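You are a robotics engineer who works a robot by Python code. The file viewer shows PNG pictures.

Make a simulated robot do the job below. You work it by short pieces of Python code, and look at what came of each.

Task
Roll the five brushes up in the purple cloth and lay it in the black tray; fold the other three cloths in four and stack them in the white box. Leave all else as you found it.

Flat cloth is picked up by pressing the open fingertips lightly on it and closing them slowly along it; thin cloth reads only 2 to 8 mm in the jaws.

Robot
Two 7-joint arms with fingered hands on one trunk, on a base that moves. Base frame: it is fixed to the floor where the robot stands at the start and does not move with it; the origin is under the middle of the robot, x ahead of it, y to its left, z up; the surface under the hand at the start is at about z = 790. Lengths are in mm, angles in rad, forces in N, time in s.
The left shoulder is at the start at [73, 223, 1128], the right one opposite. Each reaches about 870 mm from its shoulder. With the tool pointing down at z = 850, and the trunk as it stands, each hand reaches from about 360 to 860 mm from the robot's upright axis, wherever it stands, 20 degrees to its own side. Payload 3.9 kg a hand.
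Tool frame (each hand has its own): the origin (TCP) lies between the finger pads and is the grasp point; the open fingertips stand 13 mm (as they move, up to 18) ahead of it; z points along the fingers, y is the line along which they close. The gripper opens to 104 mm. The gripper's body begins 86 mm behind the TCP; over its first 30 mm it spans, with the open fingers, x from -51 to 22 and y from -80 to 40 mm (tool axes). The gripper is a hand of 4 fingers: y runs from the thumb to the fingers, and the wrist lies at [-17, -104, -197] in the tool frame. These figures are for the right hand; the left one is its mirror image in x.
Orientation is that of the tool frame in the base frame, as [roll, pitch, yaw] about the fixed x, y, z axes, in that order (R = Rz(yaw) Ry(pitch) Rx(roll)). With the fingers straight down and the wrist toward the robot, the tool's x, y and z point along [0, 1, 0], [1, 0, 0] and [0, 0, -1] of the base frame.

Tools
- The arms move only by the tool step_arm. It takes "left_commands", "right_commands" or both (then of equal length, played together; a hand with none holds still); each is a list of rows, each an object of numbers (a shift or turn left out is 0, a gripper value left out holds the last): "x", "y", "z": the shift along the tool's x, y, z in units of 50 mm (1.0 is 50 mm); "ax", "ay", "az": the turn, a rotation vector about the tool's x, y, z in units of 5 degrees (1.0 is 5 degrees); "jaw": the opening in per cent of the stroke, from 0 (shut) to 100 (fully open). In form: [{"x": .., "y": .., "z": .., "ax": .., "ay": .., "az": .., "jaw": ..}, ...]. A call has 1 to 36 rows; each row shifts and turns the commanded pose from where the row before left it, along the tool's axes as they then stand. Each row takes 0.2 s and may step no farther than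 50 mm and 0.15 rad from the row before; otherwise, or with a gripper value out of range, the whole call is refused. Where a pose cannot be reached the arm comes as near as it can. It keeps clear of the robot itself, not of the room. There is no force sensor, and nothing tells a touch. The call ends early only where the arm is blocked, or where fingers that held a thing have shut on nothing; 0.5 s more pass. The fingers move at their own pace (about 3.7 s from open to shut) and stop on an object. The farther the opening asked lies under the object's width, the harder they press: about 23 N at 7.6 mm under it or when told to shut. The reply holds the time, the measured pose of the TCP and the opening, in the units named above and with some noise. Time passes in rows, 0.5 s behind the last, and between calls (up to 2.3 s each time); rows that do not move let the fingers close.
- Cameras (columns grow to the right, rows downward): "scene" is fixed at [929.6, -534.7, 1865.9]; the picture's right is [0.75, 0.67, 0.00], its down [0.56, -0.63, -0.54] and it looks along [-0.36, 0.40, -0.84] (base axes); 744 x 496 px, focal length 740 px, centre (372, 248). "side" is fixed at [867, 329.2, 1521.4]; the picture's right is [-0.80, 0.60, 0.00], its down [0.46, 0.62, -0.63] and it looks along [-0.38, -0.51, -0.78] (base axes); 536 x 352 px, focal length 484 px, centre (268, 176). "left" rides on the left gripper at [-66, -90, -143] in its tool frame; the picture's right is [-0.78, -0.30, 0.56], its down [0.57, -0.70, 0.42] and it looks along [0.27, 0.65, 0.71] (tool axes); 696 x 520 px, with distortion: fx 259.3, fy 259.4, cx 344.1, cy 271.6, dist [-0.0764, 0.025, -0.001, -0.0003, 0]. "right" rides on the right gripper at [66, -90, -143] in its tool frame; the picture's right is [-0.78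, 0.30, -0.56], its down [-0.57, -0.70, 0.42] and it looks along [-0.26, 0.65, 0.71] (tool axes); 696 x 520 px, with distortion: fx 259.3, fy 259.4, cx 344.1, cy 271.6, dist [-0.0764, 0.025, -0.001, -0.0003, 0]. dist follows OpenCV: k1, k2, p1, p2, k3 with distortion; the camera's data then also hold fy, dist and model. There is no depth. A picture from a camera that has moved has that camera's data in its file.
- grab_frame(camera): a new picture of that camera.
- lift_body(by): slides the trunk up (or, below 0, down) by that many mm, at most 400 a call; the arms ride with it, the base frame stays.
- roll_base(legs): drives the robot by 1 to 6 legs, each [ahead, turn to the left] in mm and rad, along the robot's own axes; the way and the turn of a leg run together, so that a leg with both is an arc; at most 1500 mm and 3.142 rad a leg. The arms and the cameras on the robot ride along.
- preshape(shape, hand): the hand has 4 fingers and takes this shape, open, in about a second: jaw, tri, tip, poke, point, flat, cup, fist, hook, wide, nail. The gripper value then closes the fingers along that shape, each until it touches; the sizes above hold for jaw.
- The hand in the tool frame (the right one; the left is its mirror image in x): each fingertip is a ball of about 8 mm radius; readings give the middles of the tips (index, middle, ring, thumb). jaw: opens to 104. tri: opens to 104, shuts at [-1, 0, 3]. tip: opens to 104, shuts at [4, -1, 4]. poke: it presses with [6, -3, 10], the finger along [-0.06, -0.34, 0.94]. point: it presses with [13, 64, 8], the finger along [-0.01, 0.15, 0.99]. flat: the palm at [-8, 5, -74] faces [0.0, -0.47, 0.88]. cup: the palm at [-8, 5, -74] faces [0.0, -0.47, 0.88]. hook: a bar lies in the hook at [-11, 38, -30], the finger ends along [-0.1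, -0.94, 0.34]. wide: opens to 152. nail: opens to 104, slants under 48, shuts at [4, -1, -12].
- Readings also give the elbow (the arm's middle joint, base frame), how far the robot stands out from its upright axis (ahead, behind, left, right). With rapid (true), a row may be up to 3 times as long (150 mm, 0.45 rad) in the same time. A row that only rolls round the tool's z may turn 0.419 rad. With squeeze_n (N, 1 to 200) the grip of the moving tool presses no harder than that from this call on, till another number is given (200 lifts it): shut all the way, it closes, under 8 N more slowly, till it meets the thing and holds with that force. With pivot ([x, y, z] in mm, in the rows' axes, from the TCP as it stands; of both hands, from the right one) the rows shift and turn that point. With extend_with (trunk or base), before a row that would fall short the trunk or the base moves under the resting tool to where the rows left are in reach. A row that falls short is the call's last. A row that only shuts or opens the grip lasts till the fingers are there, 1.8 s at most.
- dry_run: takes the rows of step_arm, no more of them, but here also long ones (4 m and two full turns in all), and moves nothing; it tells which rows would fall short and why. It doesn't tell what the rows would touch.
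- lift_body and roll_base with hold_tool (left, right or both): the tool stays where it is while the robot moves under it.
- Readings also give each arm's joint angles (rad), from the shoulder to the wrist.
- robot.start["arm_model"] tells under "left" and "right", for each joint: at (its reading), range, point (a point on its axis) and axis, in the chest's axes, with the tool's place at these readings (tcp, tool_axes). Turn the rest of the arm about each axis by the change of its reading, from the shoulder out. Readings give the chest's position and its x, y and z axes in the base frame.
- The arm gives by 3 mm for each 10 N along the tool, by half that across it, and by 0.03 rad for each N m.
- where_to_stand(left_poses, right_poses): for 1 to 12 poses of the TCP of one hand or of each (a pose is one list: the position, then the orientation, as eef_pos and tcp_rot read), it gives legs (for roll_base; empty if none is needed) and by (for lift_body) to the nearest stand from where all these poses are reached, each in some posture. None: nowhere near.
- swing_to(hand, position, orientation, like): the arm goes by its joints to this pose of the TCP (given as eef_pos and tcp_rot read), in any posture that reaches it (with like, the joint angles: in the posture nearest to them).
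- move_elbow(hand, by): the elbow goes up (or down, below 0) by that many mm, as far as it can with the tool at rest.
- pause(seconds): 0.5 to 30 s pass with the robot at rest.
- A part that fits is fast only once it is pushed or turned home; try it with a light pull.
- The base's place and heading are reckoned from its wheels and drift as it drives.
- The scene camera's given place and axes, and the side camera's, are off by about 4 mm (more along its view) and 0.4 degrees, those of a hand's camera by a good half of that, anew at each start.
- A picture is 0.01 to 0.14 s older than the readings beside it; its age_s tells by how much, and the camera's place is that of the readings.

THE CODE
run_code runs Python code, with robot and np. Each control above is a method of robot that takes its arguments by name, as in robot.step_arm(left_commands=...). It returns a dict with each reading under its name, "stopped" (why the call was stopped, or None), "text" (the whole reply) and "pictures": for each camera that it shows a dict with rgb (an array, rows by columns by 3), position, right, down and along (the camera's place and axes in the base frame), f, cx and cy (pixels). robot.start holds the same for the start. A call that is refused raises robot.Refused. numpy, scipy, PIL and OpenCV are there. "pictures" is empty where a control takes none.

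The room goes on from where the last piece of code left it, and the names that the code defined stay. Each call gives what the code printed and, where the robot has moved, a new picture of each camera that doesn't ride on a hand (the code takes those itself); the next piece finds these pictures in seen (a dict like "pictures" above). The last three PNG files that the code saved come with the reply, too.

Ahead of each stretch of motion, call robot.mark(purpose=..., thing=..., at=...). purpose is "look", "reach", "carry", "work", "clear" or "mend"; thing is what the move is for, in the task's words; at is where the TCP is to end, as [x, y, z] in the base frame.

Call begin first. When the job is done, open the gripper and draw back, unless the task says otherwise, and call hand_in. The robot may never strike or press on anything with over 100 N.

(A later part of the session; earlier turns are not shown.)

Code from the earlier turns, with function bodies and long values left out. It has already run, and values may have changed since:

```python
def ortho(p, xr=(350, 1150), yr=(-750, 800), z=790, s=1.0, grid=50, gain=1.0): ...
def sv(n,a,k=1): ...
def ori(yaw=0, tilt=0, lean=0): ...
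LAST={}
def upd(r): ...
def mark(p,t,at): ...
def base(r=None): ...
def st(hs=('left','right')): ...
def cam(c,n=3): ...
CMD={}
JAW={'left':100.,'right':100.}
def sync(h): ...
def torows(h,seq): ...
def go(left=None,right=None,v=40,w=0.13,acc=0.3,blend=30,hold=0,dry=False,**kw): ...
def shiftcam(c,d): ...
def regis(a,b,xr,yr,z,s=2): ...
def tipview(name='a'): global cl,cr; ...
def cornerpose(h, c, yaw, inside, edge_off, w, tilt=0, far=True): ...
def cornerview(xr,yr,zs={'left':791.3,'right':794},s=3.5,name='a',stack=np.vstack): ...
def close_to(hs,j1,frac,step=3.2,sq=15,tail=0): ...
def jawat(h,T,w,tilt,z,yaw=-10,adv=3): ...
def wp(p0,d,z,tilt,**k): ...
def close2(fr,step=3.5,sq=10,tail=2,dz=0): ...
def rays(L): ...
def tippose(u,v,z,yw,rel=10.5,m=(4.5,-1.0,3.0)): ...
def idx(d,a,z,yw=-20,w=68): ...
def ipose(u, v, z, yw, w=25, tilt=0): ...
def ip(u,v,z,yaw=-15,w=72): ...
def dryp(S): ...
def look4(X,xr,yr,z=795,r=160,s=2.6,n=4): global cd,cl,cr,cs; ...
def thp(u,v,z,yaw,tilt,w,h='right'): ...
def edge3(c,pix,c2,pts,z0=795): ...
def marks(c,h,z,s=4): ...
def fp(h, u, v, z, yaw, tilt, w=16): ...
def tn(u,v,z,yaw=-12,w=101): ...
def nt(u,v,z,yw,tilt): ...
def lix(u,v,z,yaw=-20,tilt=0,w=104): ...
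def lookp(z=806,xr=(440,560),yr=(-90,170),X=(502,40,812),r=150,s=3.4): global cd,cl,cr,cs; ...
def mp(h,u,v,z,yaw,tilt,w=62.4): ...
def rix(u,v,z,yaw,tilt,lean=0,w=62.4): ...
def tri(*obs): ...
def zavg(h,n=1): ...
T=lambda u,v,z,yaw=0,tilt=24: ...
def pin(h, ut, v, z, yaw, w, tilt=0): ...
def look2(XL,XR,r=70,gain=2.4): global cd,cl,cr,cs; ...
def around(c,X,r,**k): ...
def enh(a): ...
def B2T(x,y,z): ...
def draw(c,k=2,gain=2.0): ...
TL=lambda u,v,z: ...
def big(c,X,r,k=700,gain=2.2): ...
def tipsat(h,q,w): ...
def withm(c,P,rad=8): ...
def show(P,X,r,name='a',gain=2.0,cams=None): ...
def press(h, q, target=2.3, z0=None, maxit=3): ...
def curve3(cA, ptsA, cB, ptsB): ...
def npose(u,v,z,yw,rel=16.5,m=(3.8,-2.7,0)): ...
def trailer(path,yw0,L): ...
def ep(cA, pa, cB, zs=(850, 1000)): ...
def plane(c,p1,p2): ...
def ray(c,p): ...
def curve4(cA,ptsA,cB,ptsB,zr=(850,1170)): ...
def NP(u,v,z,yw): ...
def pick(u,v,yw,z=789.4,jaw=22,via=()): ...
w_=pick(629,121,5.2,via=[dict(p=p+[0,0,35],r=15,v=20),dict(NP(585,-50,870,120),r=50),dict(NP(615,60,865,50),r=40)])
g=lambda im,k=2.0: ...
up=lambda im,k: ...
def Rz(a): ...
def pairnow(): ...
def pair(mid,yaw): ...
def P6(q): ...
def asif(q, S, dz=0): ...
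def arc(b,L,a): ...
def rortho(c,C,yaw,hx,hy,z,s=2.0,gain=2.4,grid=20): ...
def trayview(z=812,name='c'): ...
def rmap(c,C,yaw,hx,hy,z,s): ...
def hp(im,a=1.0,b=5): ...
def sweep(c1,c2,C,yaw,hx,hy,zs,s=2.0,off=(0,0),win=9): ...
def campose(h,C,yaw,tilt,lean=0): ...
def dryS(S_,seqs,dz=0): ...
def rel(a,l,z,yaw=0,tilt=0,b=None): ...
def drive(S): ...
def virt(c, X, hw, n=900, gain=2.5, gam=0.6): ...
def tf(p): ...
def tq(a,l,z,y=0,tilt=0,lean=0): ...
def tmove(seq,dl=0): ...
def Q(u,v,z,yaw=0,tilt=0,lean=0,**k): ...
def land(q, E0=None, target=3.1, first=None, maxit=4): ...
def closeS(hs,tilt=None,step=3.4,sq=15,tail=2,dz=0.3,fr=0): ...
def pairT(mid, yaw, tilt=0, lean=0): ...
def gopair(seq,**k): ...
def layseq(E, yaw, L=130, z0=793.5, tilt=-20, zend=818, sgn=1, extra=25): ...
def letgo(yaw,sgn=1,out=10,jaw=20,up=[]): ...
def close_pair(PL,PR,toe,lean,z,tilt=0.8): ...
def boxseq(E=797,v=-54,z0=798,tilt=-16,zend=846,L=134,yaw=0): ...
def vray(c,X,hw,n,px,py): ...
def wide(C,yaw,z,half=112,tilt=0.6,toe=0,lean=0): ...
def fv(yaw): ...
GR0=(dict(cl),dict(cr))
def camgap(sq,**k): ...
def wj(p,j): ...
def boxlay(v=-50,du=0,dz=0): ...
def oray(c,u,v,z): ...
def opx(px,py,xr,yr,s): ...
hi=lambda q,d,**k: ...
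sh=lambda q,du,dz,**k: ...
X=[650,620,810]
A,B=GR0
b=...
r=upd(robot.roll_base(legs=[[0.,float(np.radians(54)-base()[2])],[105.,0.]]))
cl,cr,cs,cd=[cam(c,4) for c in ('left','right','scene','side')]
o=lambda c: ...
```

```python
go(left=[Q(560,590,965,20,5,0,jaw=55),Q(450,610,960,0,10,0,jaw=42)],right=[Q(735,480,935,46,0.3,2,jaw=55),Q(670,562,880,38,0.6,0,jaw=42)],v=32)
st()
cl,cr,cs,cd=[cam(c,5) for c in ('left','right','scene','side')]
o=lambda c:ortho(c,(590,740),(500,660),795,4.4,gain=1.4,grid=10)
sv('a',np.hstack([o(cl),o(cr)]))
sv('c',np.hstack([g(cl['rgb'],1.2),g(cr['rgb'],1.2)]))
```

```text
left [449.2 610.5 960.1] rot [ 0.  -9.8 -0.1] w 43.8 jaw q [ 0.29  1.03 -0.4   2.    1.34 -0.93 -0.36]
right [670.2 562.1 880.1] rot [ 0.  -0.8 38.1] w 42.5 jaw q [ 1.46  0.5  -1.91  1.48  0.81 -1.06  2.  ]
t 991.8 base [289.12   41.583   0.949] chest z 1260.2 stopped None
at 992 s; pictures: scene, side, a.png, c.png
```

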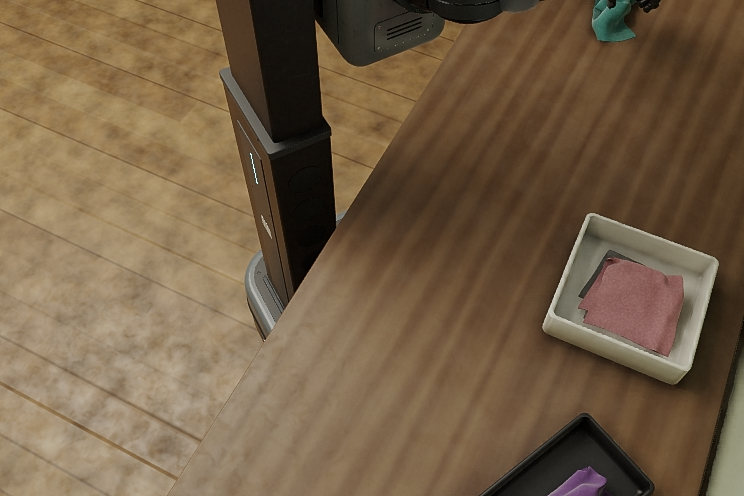

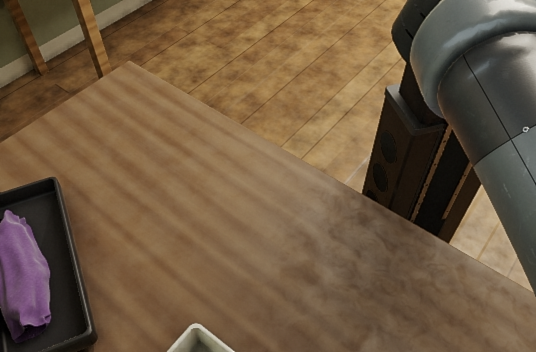

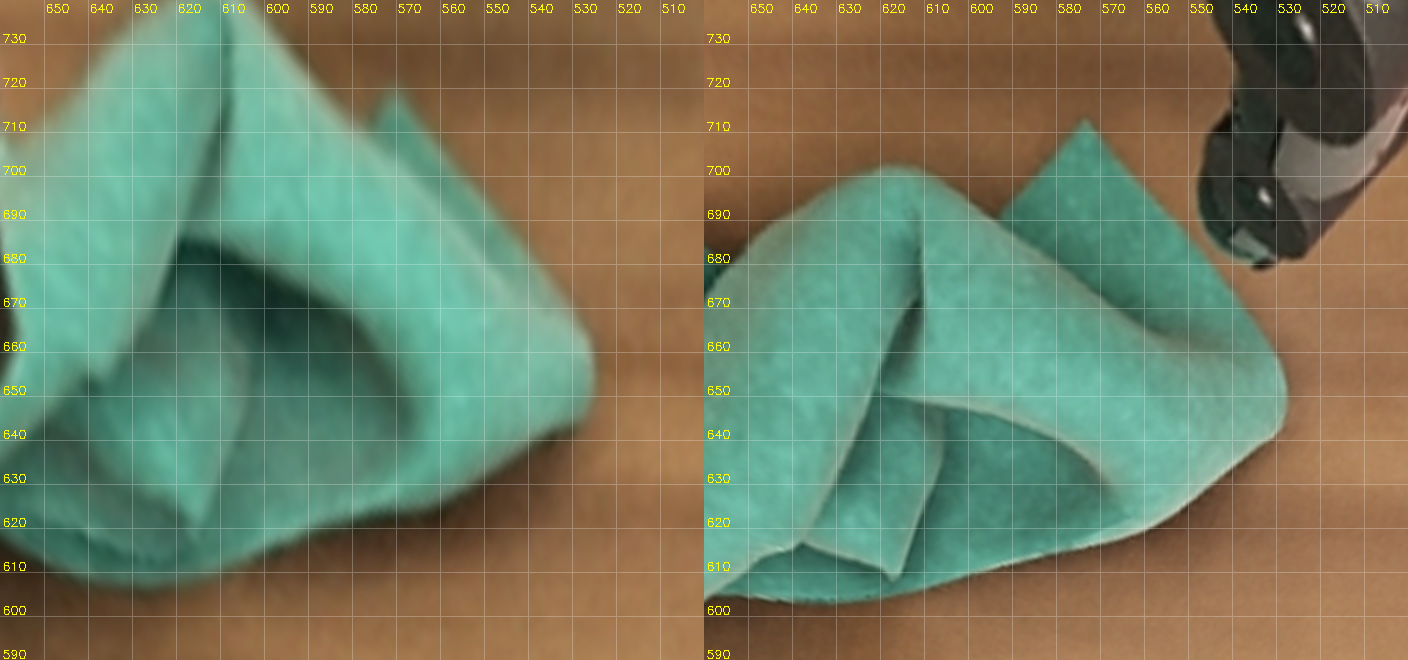

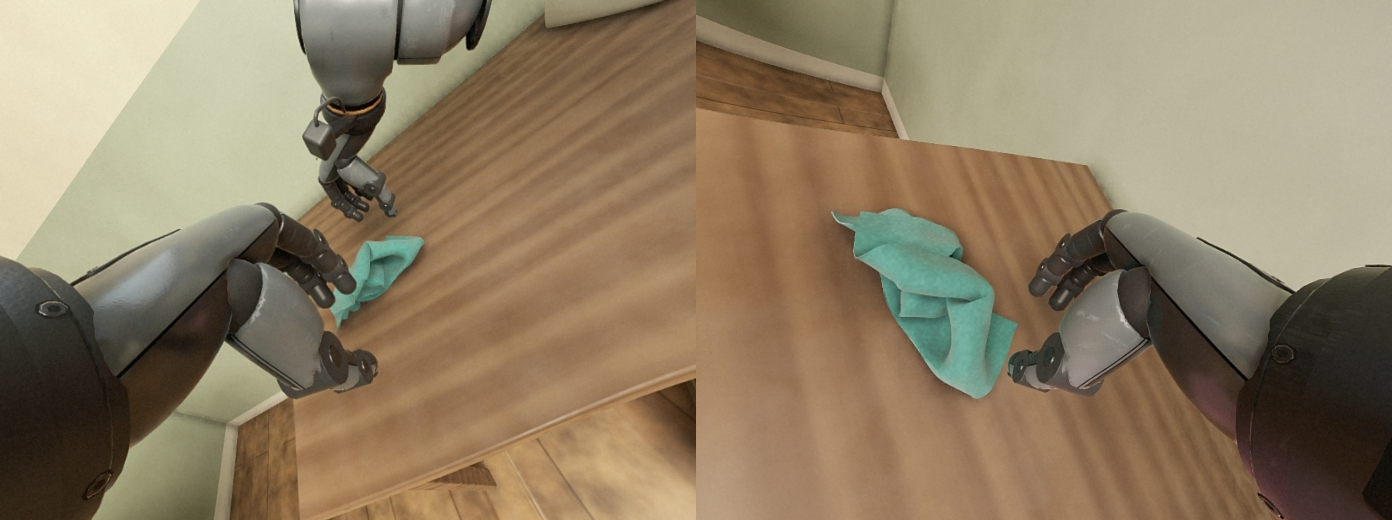

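```python
mark('work','green cloth: pinch its free corner',[672,560,803])
land({'right':Q(671.7,559.8,803.6,40,0.5)},target=3.2)
cr=cam('right',2); o=lambda c:ortho(c,(590,740),(500,660),795,4.4,gain=1.4,grid=10); a_=o(cr)
closeS(('right',),tilt=0.5)
st()
cl,cr=[cam(c,3) for c in ('left','right')]
sv('a',np.hstack([a_,o(cr)]))
sv('c',np.hstack([virt(cl,[672,560,810],90,n=700,gain=1.2,gam=0.8),virt(cr,[672,560,810],70,n=700,gain=1.2,gam=0.8)]))
```

```text
{'right': (np.float64(803.6), np.float64(1.2))}
{'right': (np.float64(801.6), np.float64(2.0))}
{'right': (np.float64(800.4), np.float64(3.7))}
STOPPED stopped in row 2 (right hand): the held thing left the tool; the commanded pose is now the measured one
Traceback (most recent call last):
  File "code329", line 4, in <module>
    closeS(('right',),tilt=0.5)
    ~~~~~~^^^^^^^^^^^^^^^^^^^^^
  File "code284", line 10, in closeS
    return play(S,squeeze_n=sq)
  File "code11", line 61, in play
    raise RuntimeError('stopped')
RuntimeError: stopped
at 996 s; pictures: scene, side
```

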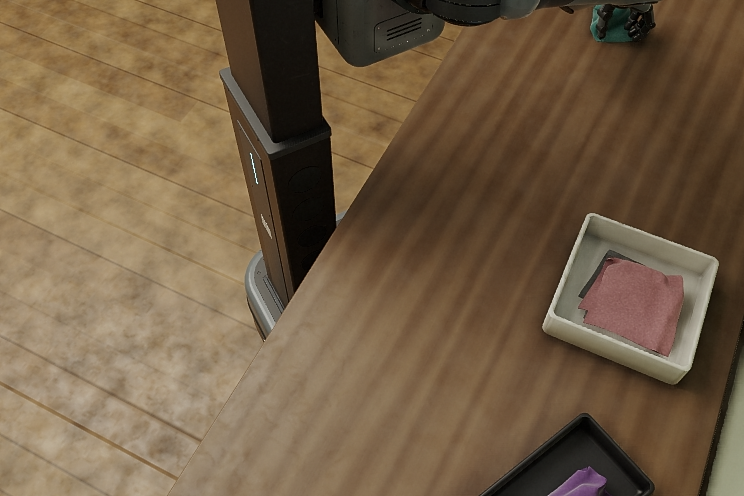

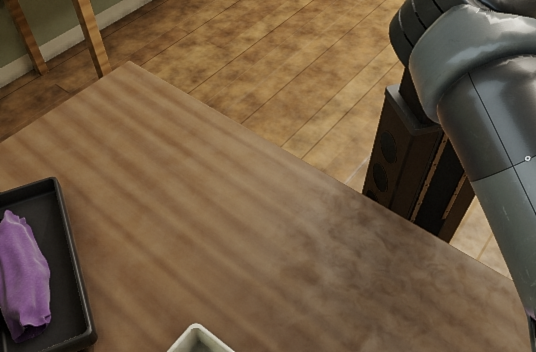

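```python
st(); print(JAW,CMD['right'][0],LAST['text'][:600])
cl,cr=[cam(c,3) for c in ('left','right')]
sv('a',np.hstack([a_,o(cr)]))
sv('c',np.hstack([virt(cl,[672,560,810],90,n=700,gain=1.2,gam=0.8),virt(cr,[672,560,810],70,n=700,gain=1.2,gam=0.8)]))
```

```text
left [449.4 610.4 960.2] rot [ 0.  -9.8 -0.1] w 43.8 jaw q [ 0.29  1.03 -0.4   2.    1.34 -0.93 -0.36]
right [673.5 562.1 805.1] rot [ 0.1 -0.7 39.8] w 42.2 jaw q [ 1.34  0.38 -1.97  1.27  0.72 -0.94  2.02]
t 996.2 base [289.146  41.679   0.947] chest z 1259.5 stopped stopped in row 2 (right hand): the held thing left the tool; the commanded pose is now the measured one
{'left': 42, 'right': 0} [672.63949835 561.65398196 803.67028049] t: 996.2
left_eef_pos: [272.4, 707.4, 960.2]
left_tcp_rot: [2.971, 0.0, 1.836]
left_grip_width: 43.8
left_shape: jaw
left_fingertips: [[-9.4, 28.7, 4.0], [12.0, 30.4, 3.6], [32.5, 30.2, 0.6], [0.2, -30.1, 2.4]]
left_joint angles: [0.291, 1.03, -0.396, 1.998, 1.34, -0.934, -0.36]
left_elbow: [-107.8, 435.0, 1118.1]
right_eef_pos: [501.3, 719.9, 805.1]
right_tcp_rot: [3.129, -0.002, 2.533]
right_grip_width: 42.2
right_shape: jaw
right_fingertips: [[8.8, 25.7, 4.3], [-10.8, 25.9, 4.0], [-32.8, 26.0, 0.9], [-1.4, -34.2, 4.1]]
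right_joint angles: [1.337, 0.382, -1.974, 1.272, 0.721, -0.935, 2.018]
at 996 s; pictures: a.png, c.png
```

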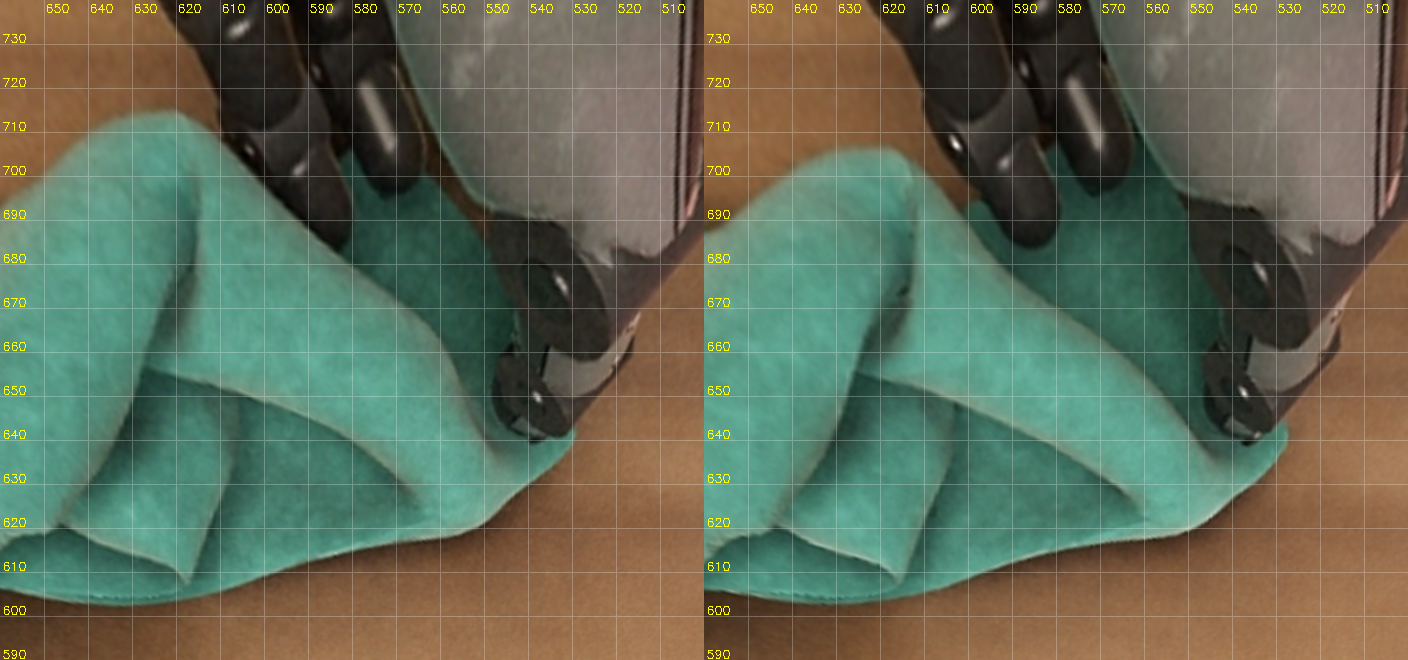

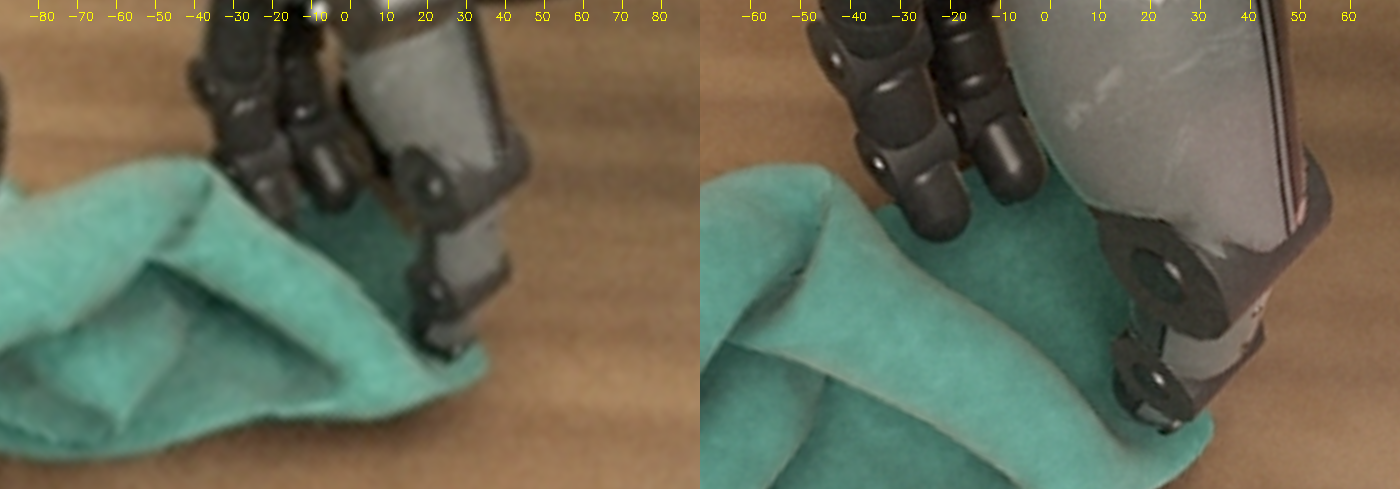

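```python
JAW['right']=40
p,R=CMD['right']; go(right=[dict(p=np.array([p[0],p[1],801.2]),R=ori(40,0.5))],v=6)
print(zavg('right'))
try: closeS(('right',),tilt=0.4)
except RuntimeError as e: print(e)
st()
cl,cr=[cam(c,3) for c in ('left','right')]
sv('a',o(cr))
sv('c',np.hstack([virt(cl,[672,560,810],90,n=700,gain=1.2,gam=0.8),virt(cr,[672,560,810],70,n=700,gain=1.2,gam=0.8)]))
```

```text
[-0.24114975  0.23293798  3.4       ]
left [449.1 610.4 960.3] rot [ 0.  -9.8 -0.1] w 43.8 jaw q [ 0.29  1.03 -0.4   2.    1.34 -0.93 -0.36]
right [672.9 562.3 802.4] rot [ 0.1 -0.9 39.8] w 7.5 jaw q [ 1.33  0.38 -1.98  1.26  0.72 -0.93  2.02]
t 999.8 base [289.12   41.583   0.949] chest z 1259.7 stopped None
at 1000 s; pictures: scene, side, a.png, c.png
```

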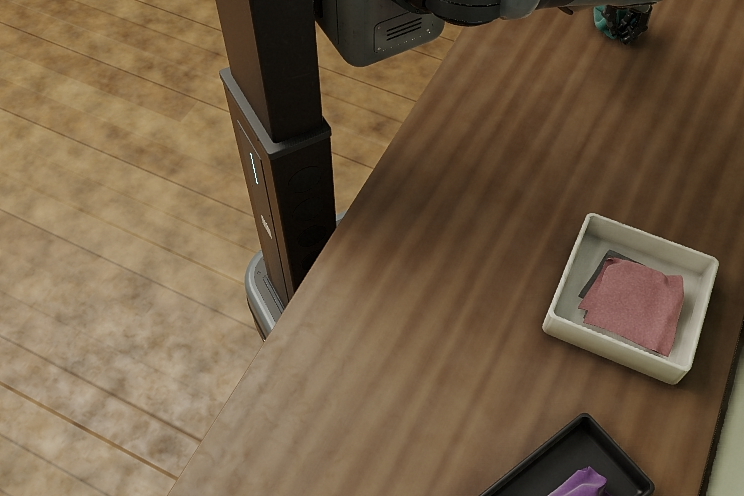

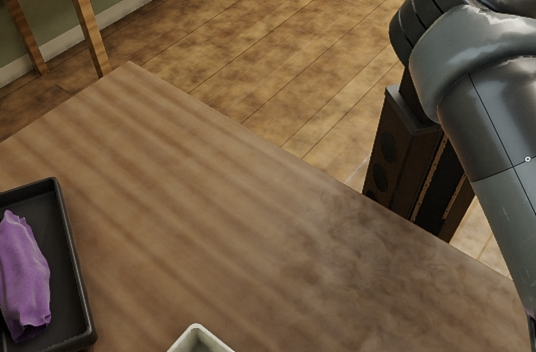

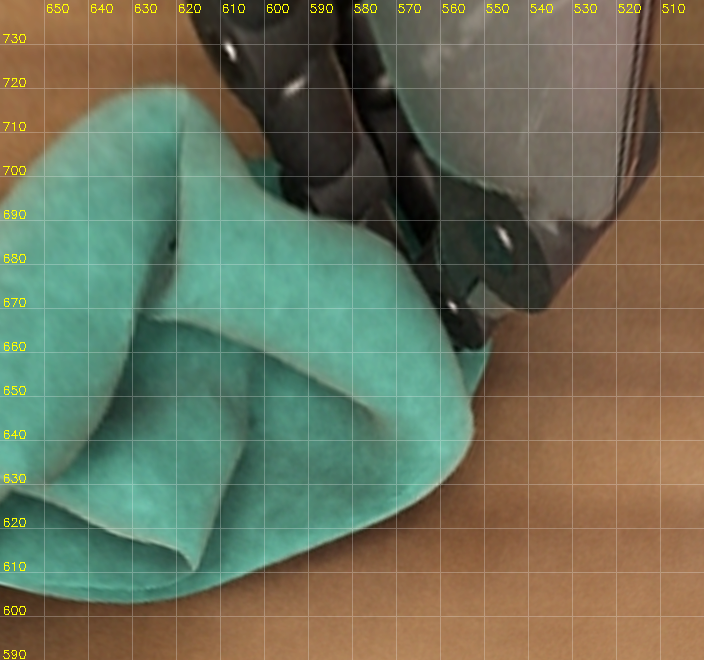

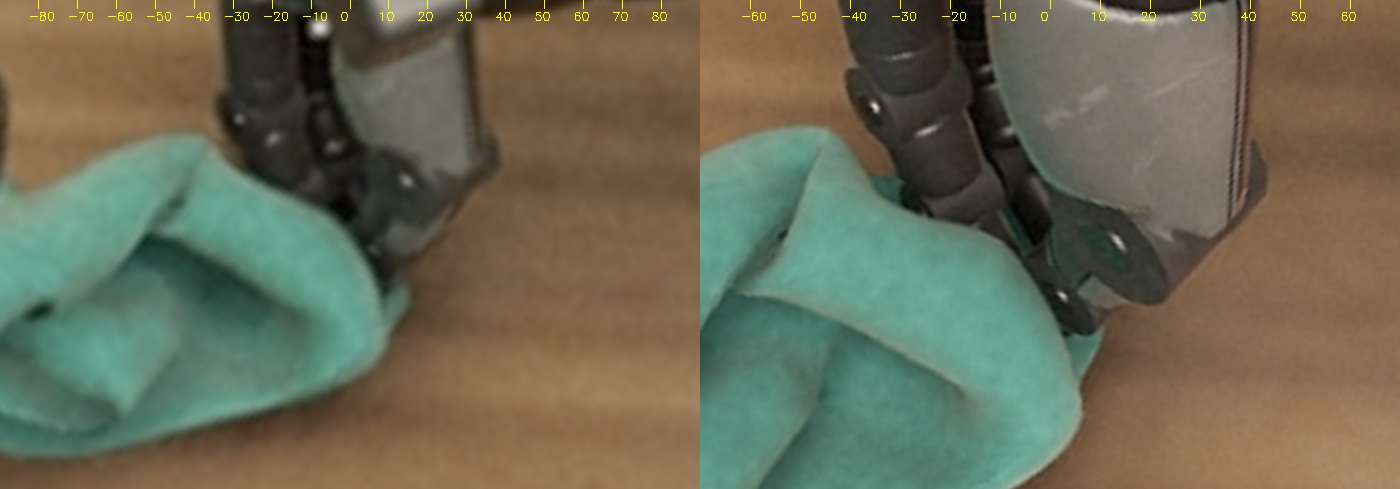

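```python
mark('work','green cloth: lift it by the corner so that it falls open',[665,440,1165])
w_=[Q(673,562,850,40,0.5,v=14),Q(672,540,1000,45,15,v=26),Q(665,440,1165,55,40,5)]
go(right=w_,v=28,blend=40,hold=3)
st()
cl,cr,cs,cd=[cam(c,3) for c in ('left','right','scene','side')]
sv('b',np.hstack([g(cl['rgb'],1.2),g(cr['rgb'],1.2)]))
sv('c',np.hstack([virt(cl,[665,440,990],260,n=900,gain=1.2,gam=0.8),virt(cs,[665,440,990],260,n=900,gain=1.2,gam=0.8)]))
```

```text
Traceback (most recent call last):
  File "code332", line 2, in <module>
    w_=[Q(673,562,850,40,0.5,v=14),Q(672,540,1000,45,15,v=26),Q(665,440,1165,55,40,5)]
        ~^^^^^^^^^^^^^^^^^^^^^^^^^
TypeError: Q() got multiple values for argument 'v'
at 1000 s; pictures: none, as the robot has not moved
```

```python
def sp(q,v): q['v']=v; return q
w_=[sp(Q(673,562,850,40,0.5),14),sp(Q(672,540,1000,45,15),26),Q(665,440,1165,55,40,5)]
go(right=w_,v=28,blend=40,hold=3)
st()
cl,cr,cs,cd=[cam(c,3) for c in ('left','right','scene','side')]
sv('b',np.hstack([g(cl['rgb'],1.2),g(cr['rgb'],1.2)]))
sv('c',np.hstack([virt(cl,[665,440,990],260,n=900,gain=1.2,gam=0.8),virt(cs,[665,440,990],260,n=900,gain=1.2,gam=0.8)]))
```

```text
left [449.4 610.7 960. ] rot [ 0.  -9.8 -0.1] w 43.8 jaw q [ 0.29  1.03 -0.4   2.    1.34 -0.93 -0.36]
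right [ 665.1  440.5 1164.7] rot [  5. -40.  55.] w 2.4 jaw q [ 1.76  1.31 -2.    2.48 -0.02 -1.29  2.14]
t 1004.4 base [289.12   41.583   0.949] chest z 1259.8 stopped None
at 1005 s; pictures: scene, side, b.png, c.png
```

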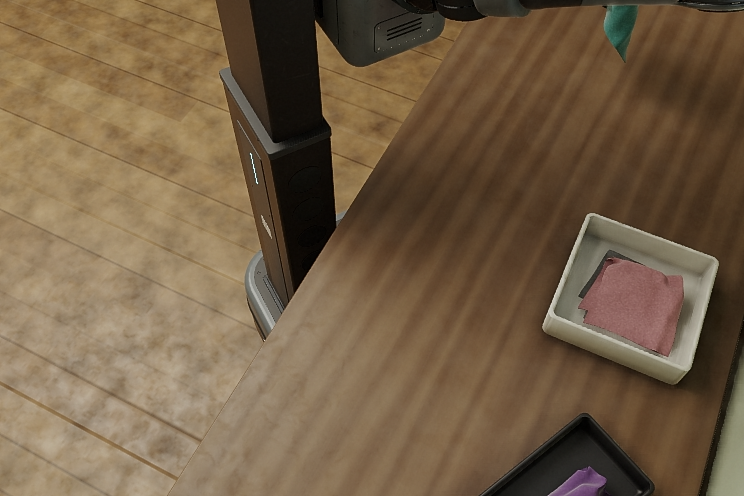

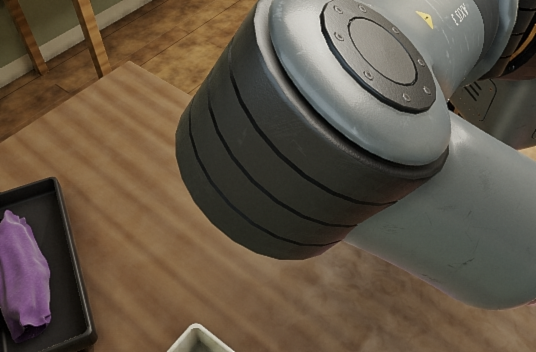

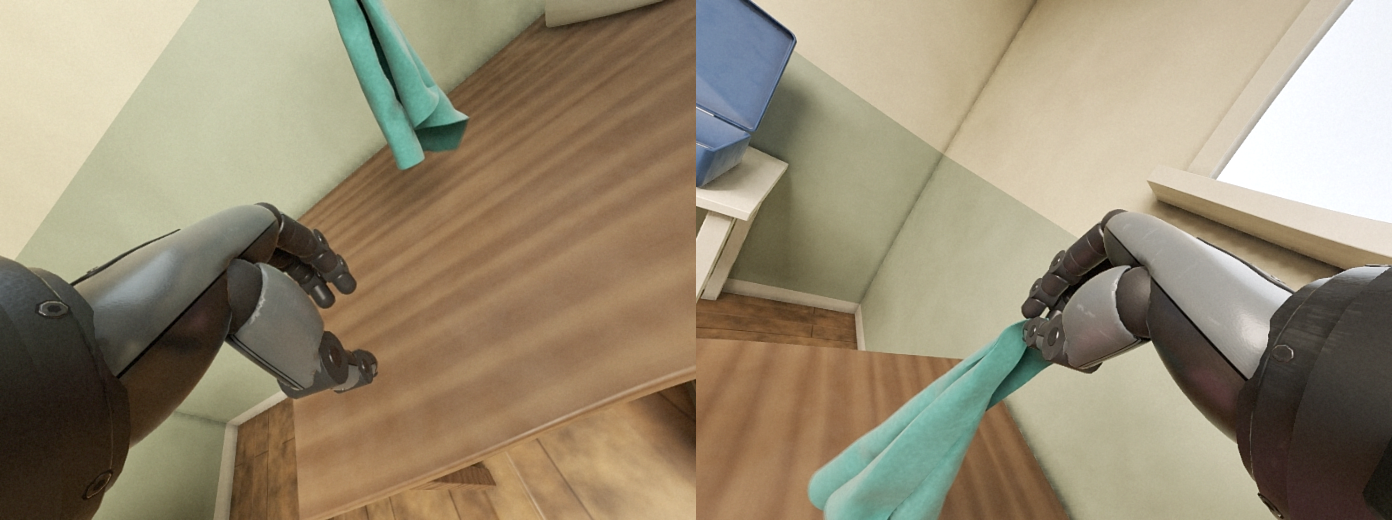

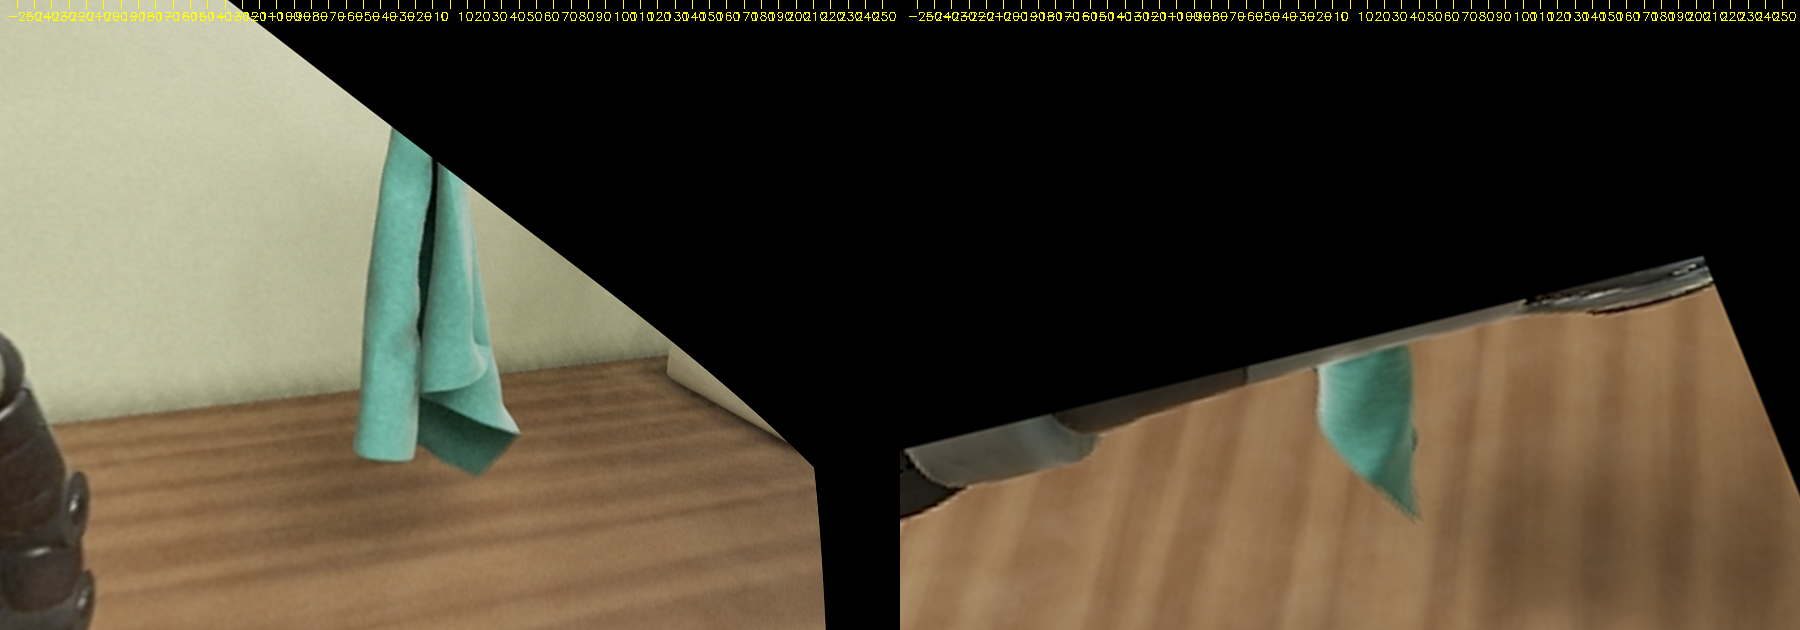

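```python
cl,cr,cs=[cam(c,8) for c in ('left','right','scene')]
sv('a',virt(cl,[660,440,950],95,n=1100,gain=1.3,gam=0.7))
sv('b',virt(cr,[660,440,1040],140,n=1100,gain=1.3,gam=0.7))
print(rays([vray(cl,[665,440,990],260,900,520,433),vray(cs,[665,440,990],260,900,517,520)]))
print(rays([vray(cl,[665,440,990],260,900,480,476),vray(cs,[665,440,990],260,900,517,520)]))
print(cl['position'],cr['position'])
```

```text
(array([707. , 376.5, 888.5]), [2.9, 2.9])
(array([705.3, 407.6, 861.1]), [3.6, 3.6])
[ 336.58475846  543.65281234 1085.1       ] [ 525.97243828  336.64149204 1220.        ]
at 1007 s; pictures: a.png, b.png
```

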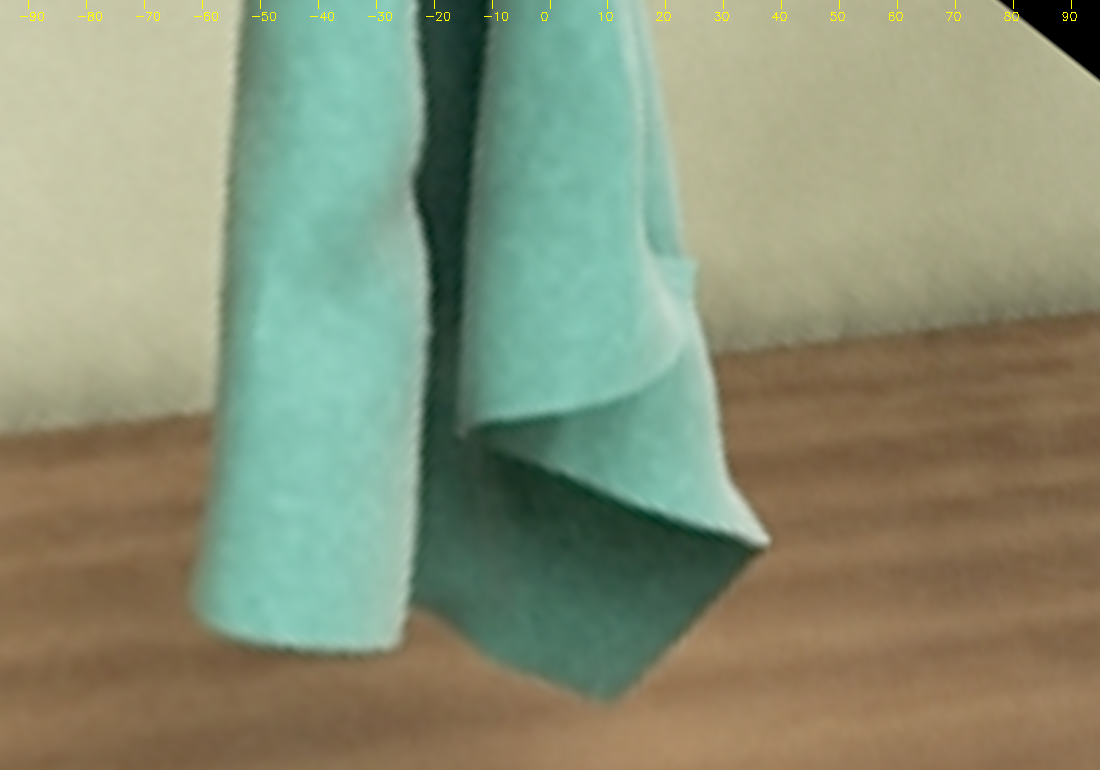

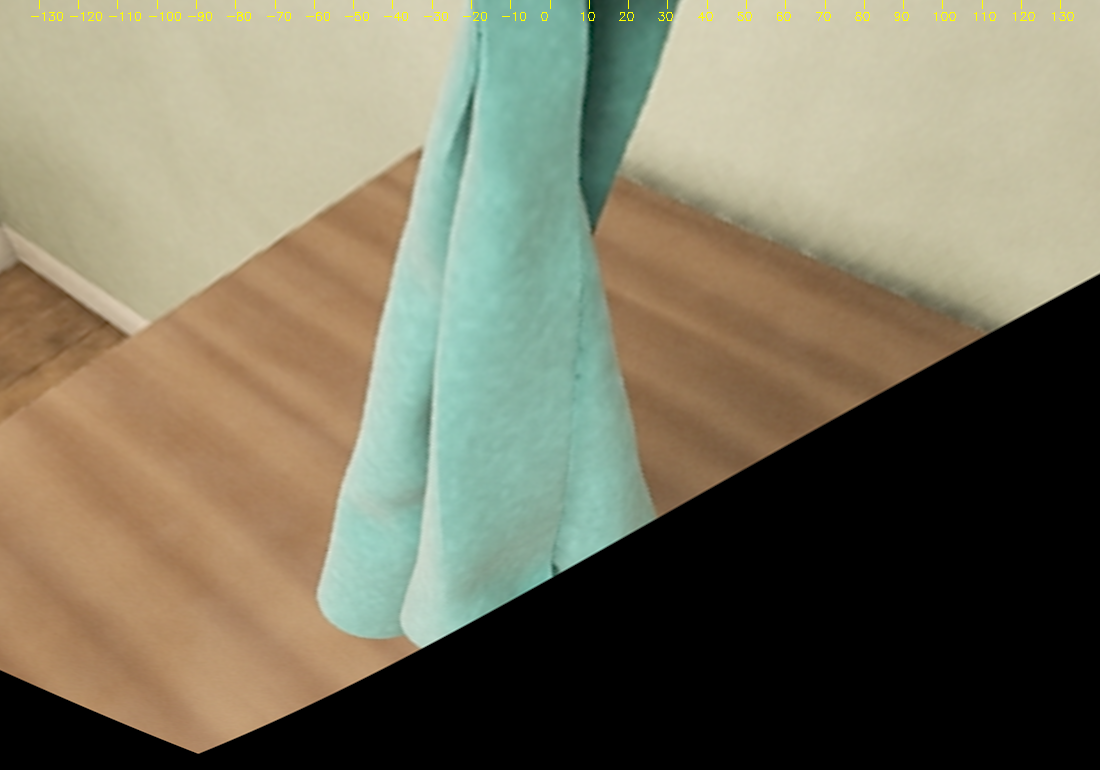

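```python
VL=lambda x,y:vray(cl,[660,440,950],95,1100,x,y); VR=lambda x,y:vray(cr,[660,440,1040],140,1100,x,y)
print('left tube',rays([VL(330,652),VR(375,638)]))
print('mid tube',rays([VL(490,428),VR(420,648)]))
print('corner B',rays([VL(692,260),VR(556,570)]))
print('kink',rays([VL(380,240),VR(390,498)]))
```

```text
left tube (array([620. , 485.3, 924.3]), [3.6, 3.6])
mid tube (array([616.6, 458. , 958.4]), [6.0, 6.0])
corner B (array([645. , 424.6, 978.7]), [4.8, 4.8])
kink (array([631.9, 476.9, 989.4]), [1.5, 1.5])
at 1007 s; pictures: none, as the robot has not moved
```

```python
mark('reach','green cloth, a neighbouring corner',[510,610,930])
kw=dict(right=[Q(665,440,1175,125,25,5)],left=[Q(515,625,935,-25,20,0,jaw=45)],v=26,w=0.11,hold=3)
if go(**kw,dry=True): go(**kw)
st()
cl,cr,cs,cd=[cam(c,6) for c in ('left','right','scene','side')]
sv('b',np.hstack([g(cl['rgb'],1.2),g(cr['rgb'],1.2)]))
sv('a',np.hstack([virt(cl,[660,440,965],130,n=900,gain=1.3,gam=0.7),virt(cr,[660,440,1000],130,n=900,gain=1.3,gam=0.7)]))
```

```text
DRY 17 rows: every row is in reach
left [514.6 624.9 935.6] rot [ -0.2 -19.7 -24.8] w 46.4 jaw q [ 0.57  0.76 -0.43  1.47  1.75 -1.18 -1.09]
right [ 665.5  439.7 1174. ] rot [  5.  -24.8 124.9] w 2.6 jaw q [ 1.54  1.44 -1.66  1.83 -0.22  0.64  1.82]
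t 1010.8 base [289.12   41.583   0.949] chest z 1260.1 stopped None
at 1011 s; pictures: scene, side, b.png, a.png
```

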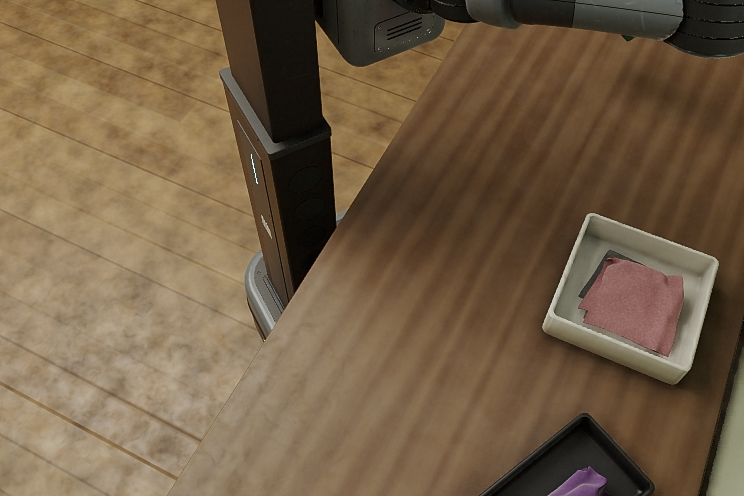

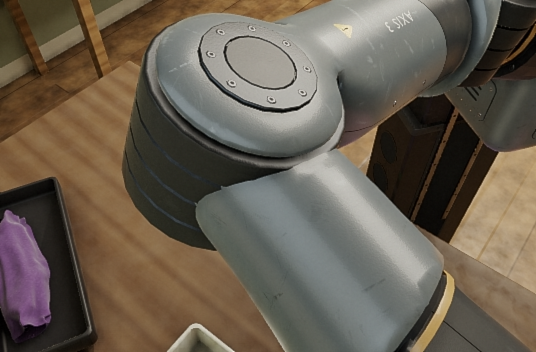

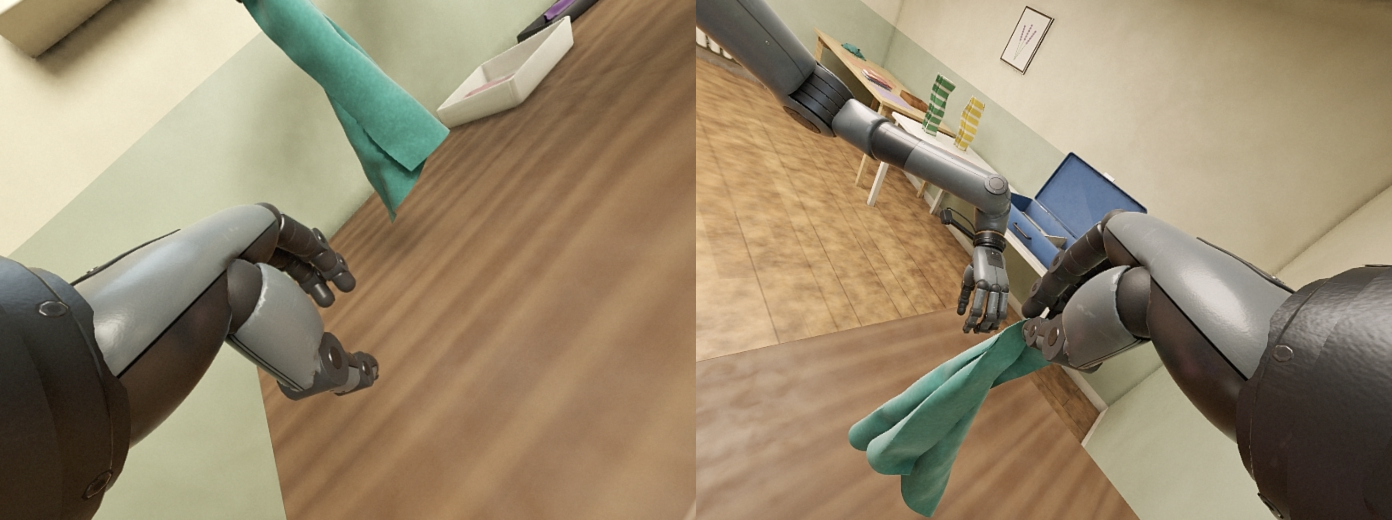

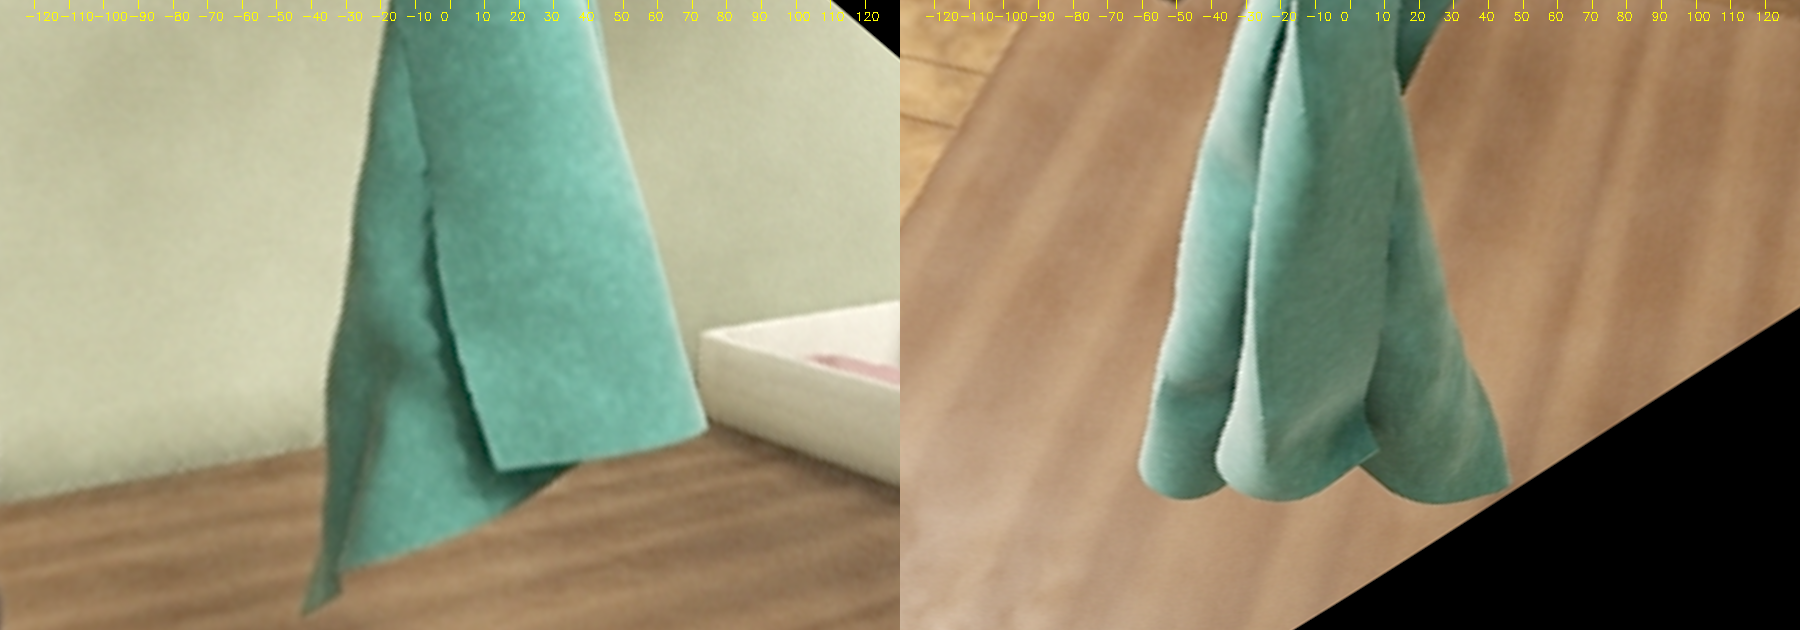

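```python
kw=dict(right=[Q(690,440,1175,45,25,5)],left=[Q(583,525,984,65,0,-65,jaw=55)],v=26,w=0.11,hold=4)
print(ori(65,0,-65).round(2))
if go(**kw,dry=True): go(**kw)
st()
cl,cr,cs,cd=[cam(c,6) for c in ('left','right','scene','side')]
sv('b',np.hstack([g(cl['rgb'],1.2),g(cr['rgb'],1.2)]))
XA=[640,495,960]
sv('a',np.hstack([virt(cl,XA,110,n=900,gain=1.3,gam=0.7),virt(cr,XA,110,n=900,gain=1.3,gam=0.7)]))
print(cl['position'],cr['position'])
```

```text
[[-0.38  0.42  0.82]
 [ 0.18  0.91 -0.38]
 [-0.91  0.   -0.42]]
DRY 23 rows: every row is in reach
left [582.4 525.4 983.8] rot [-64.9  -0.1  65.1] w 55.7 jaw q [ 0.01  0.38 -0.41  2.04  0.58 -0.66  1.09]
right [ 690.1  440.  1174.5] rot [  5.1 -24.8  45.2] w 1.3 jaw q [ 2.2   1.25 -2.2   2.44  0.57 -1.16  2.16]
t 1015.9 base [289.12   41.583   0.949] chest z 1260.1 stopped None
[ 452.43394975  485.83408805 1103.7       ] [ 550.06932431  375.45875732 1271.1       ]
at 1016 s; pictures: scene, side, b.png, a.png
```

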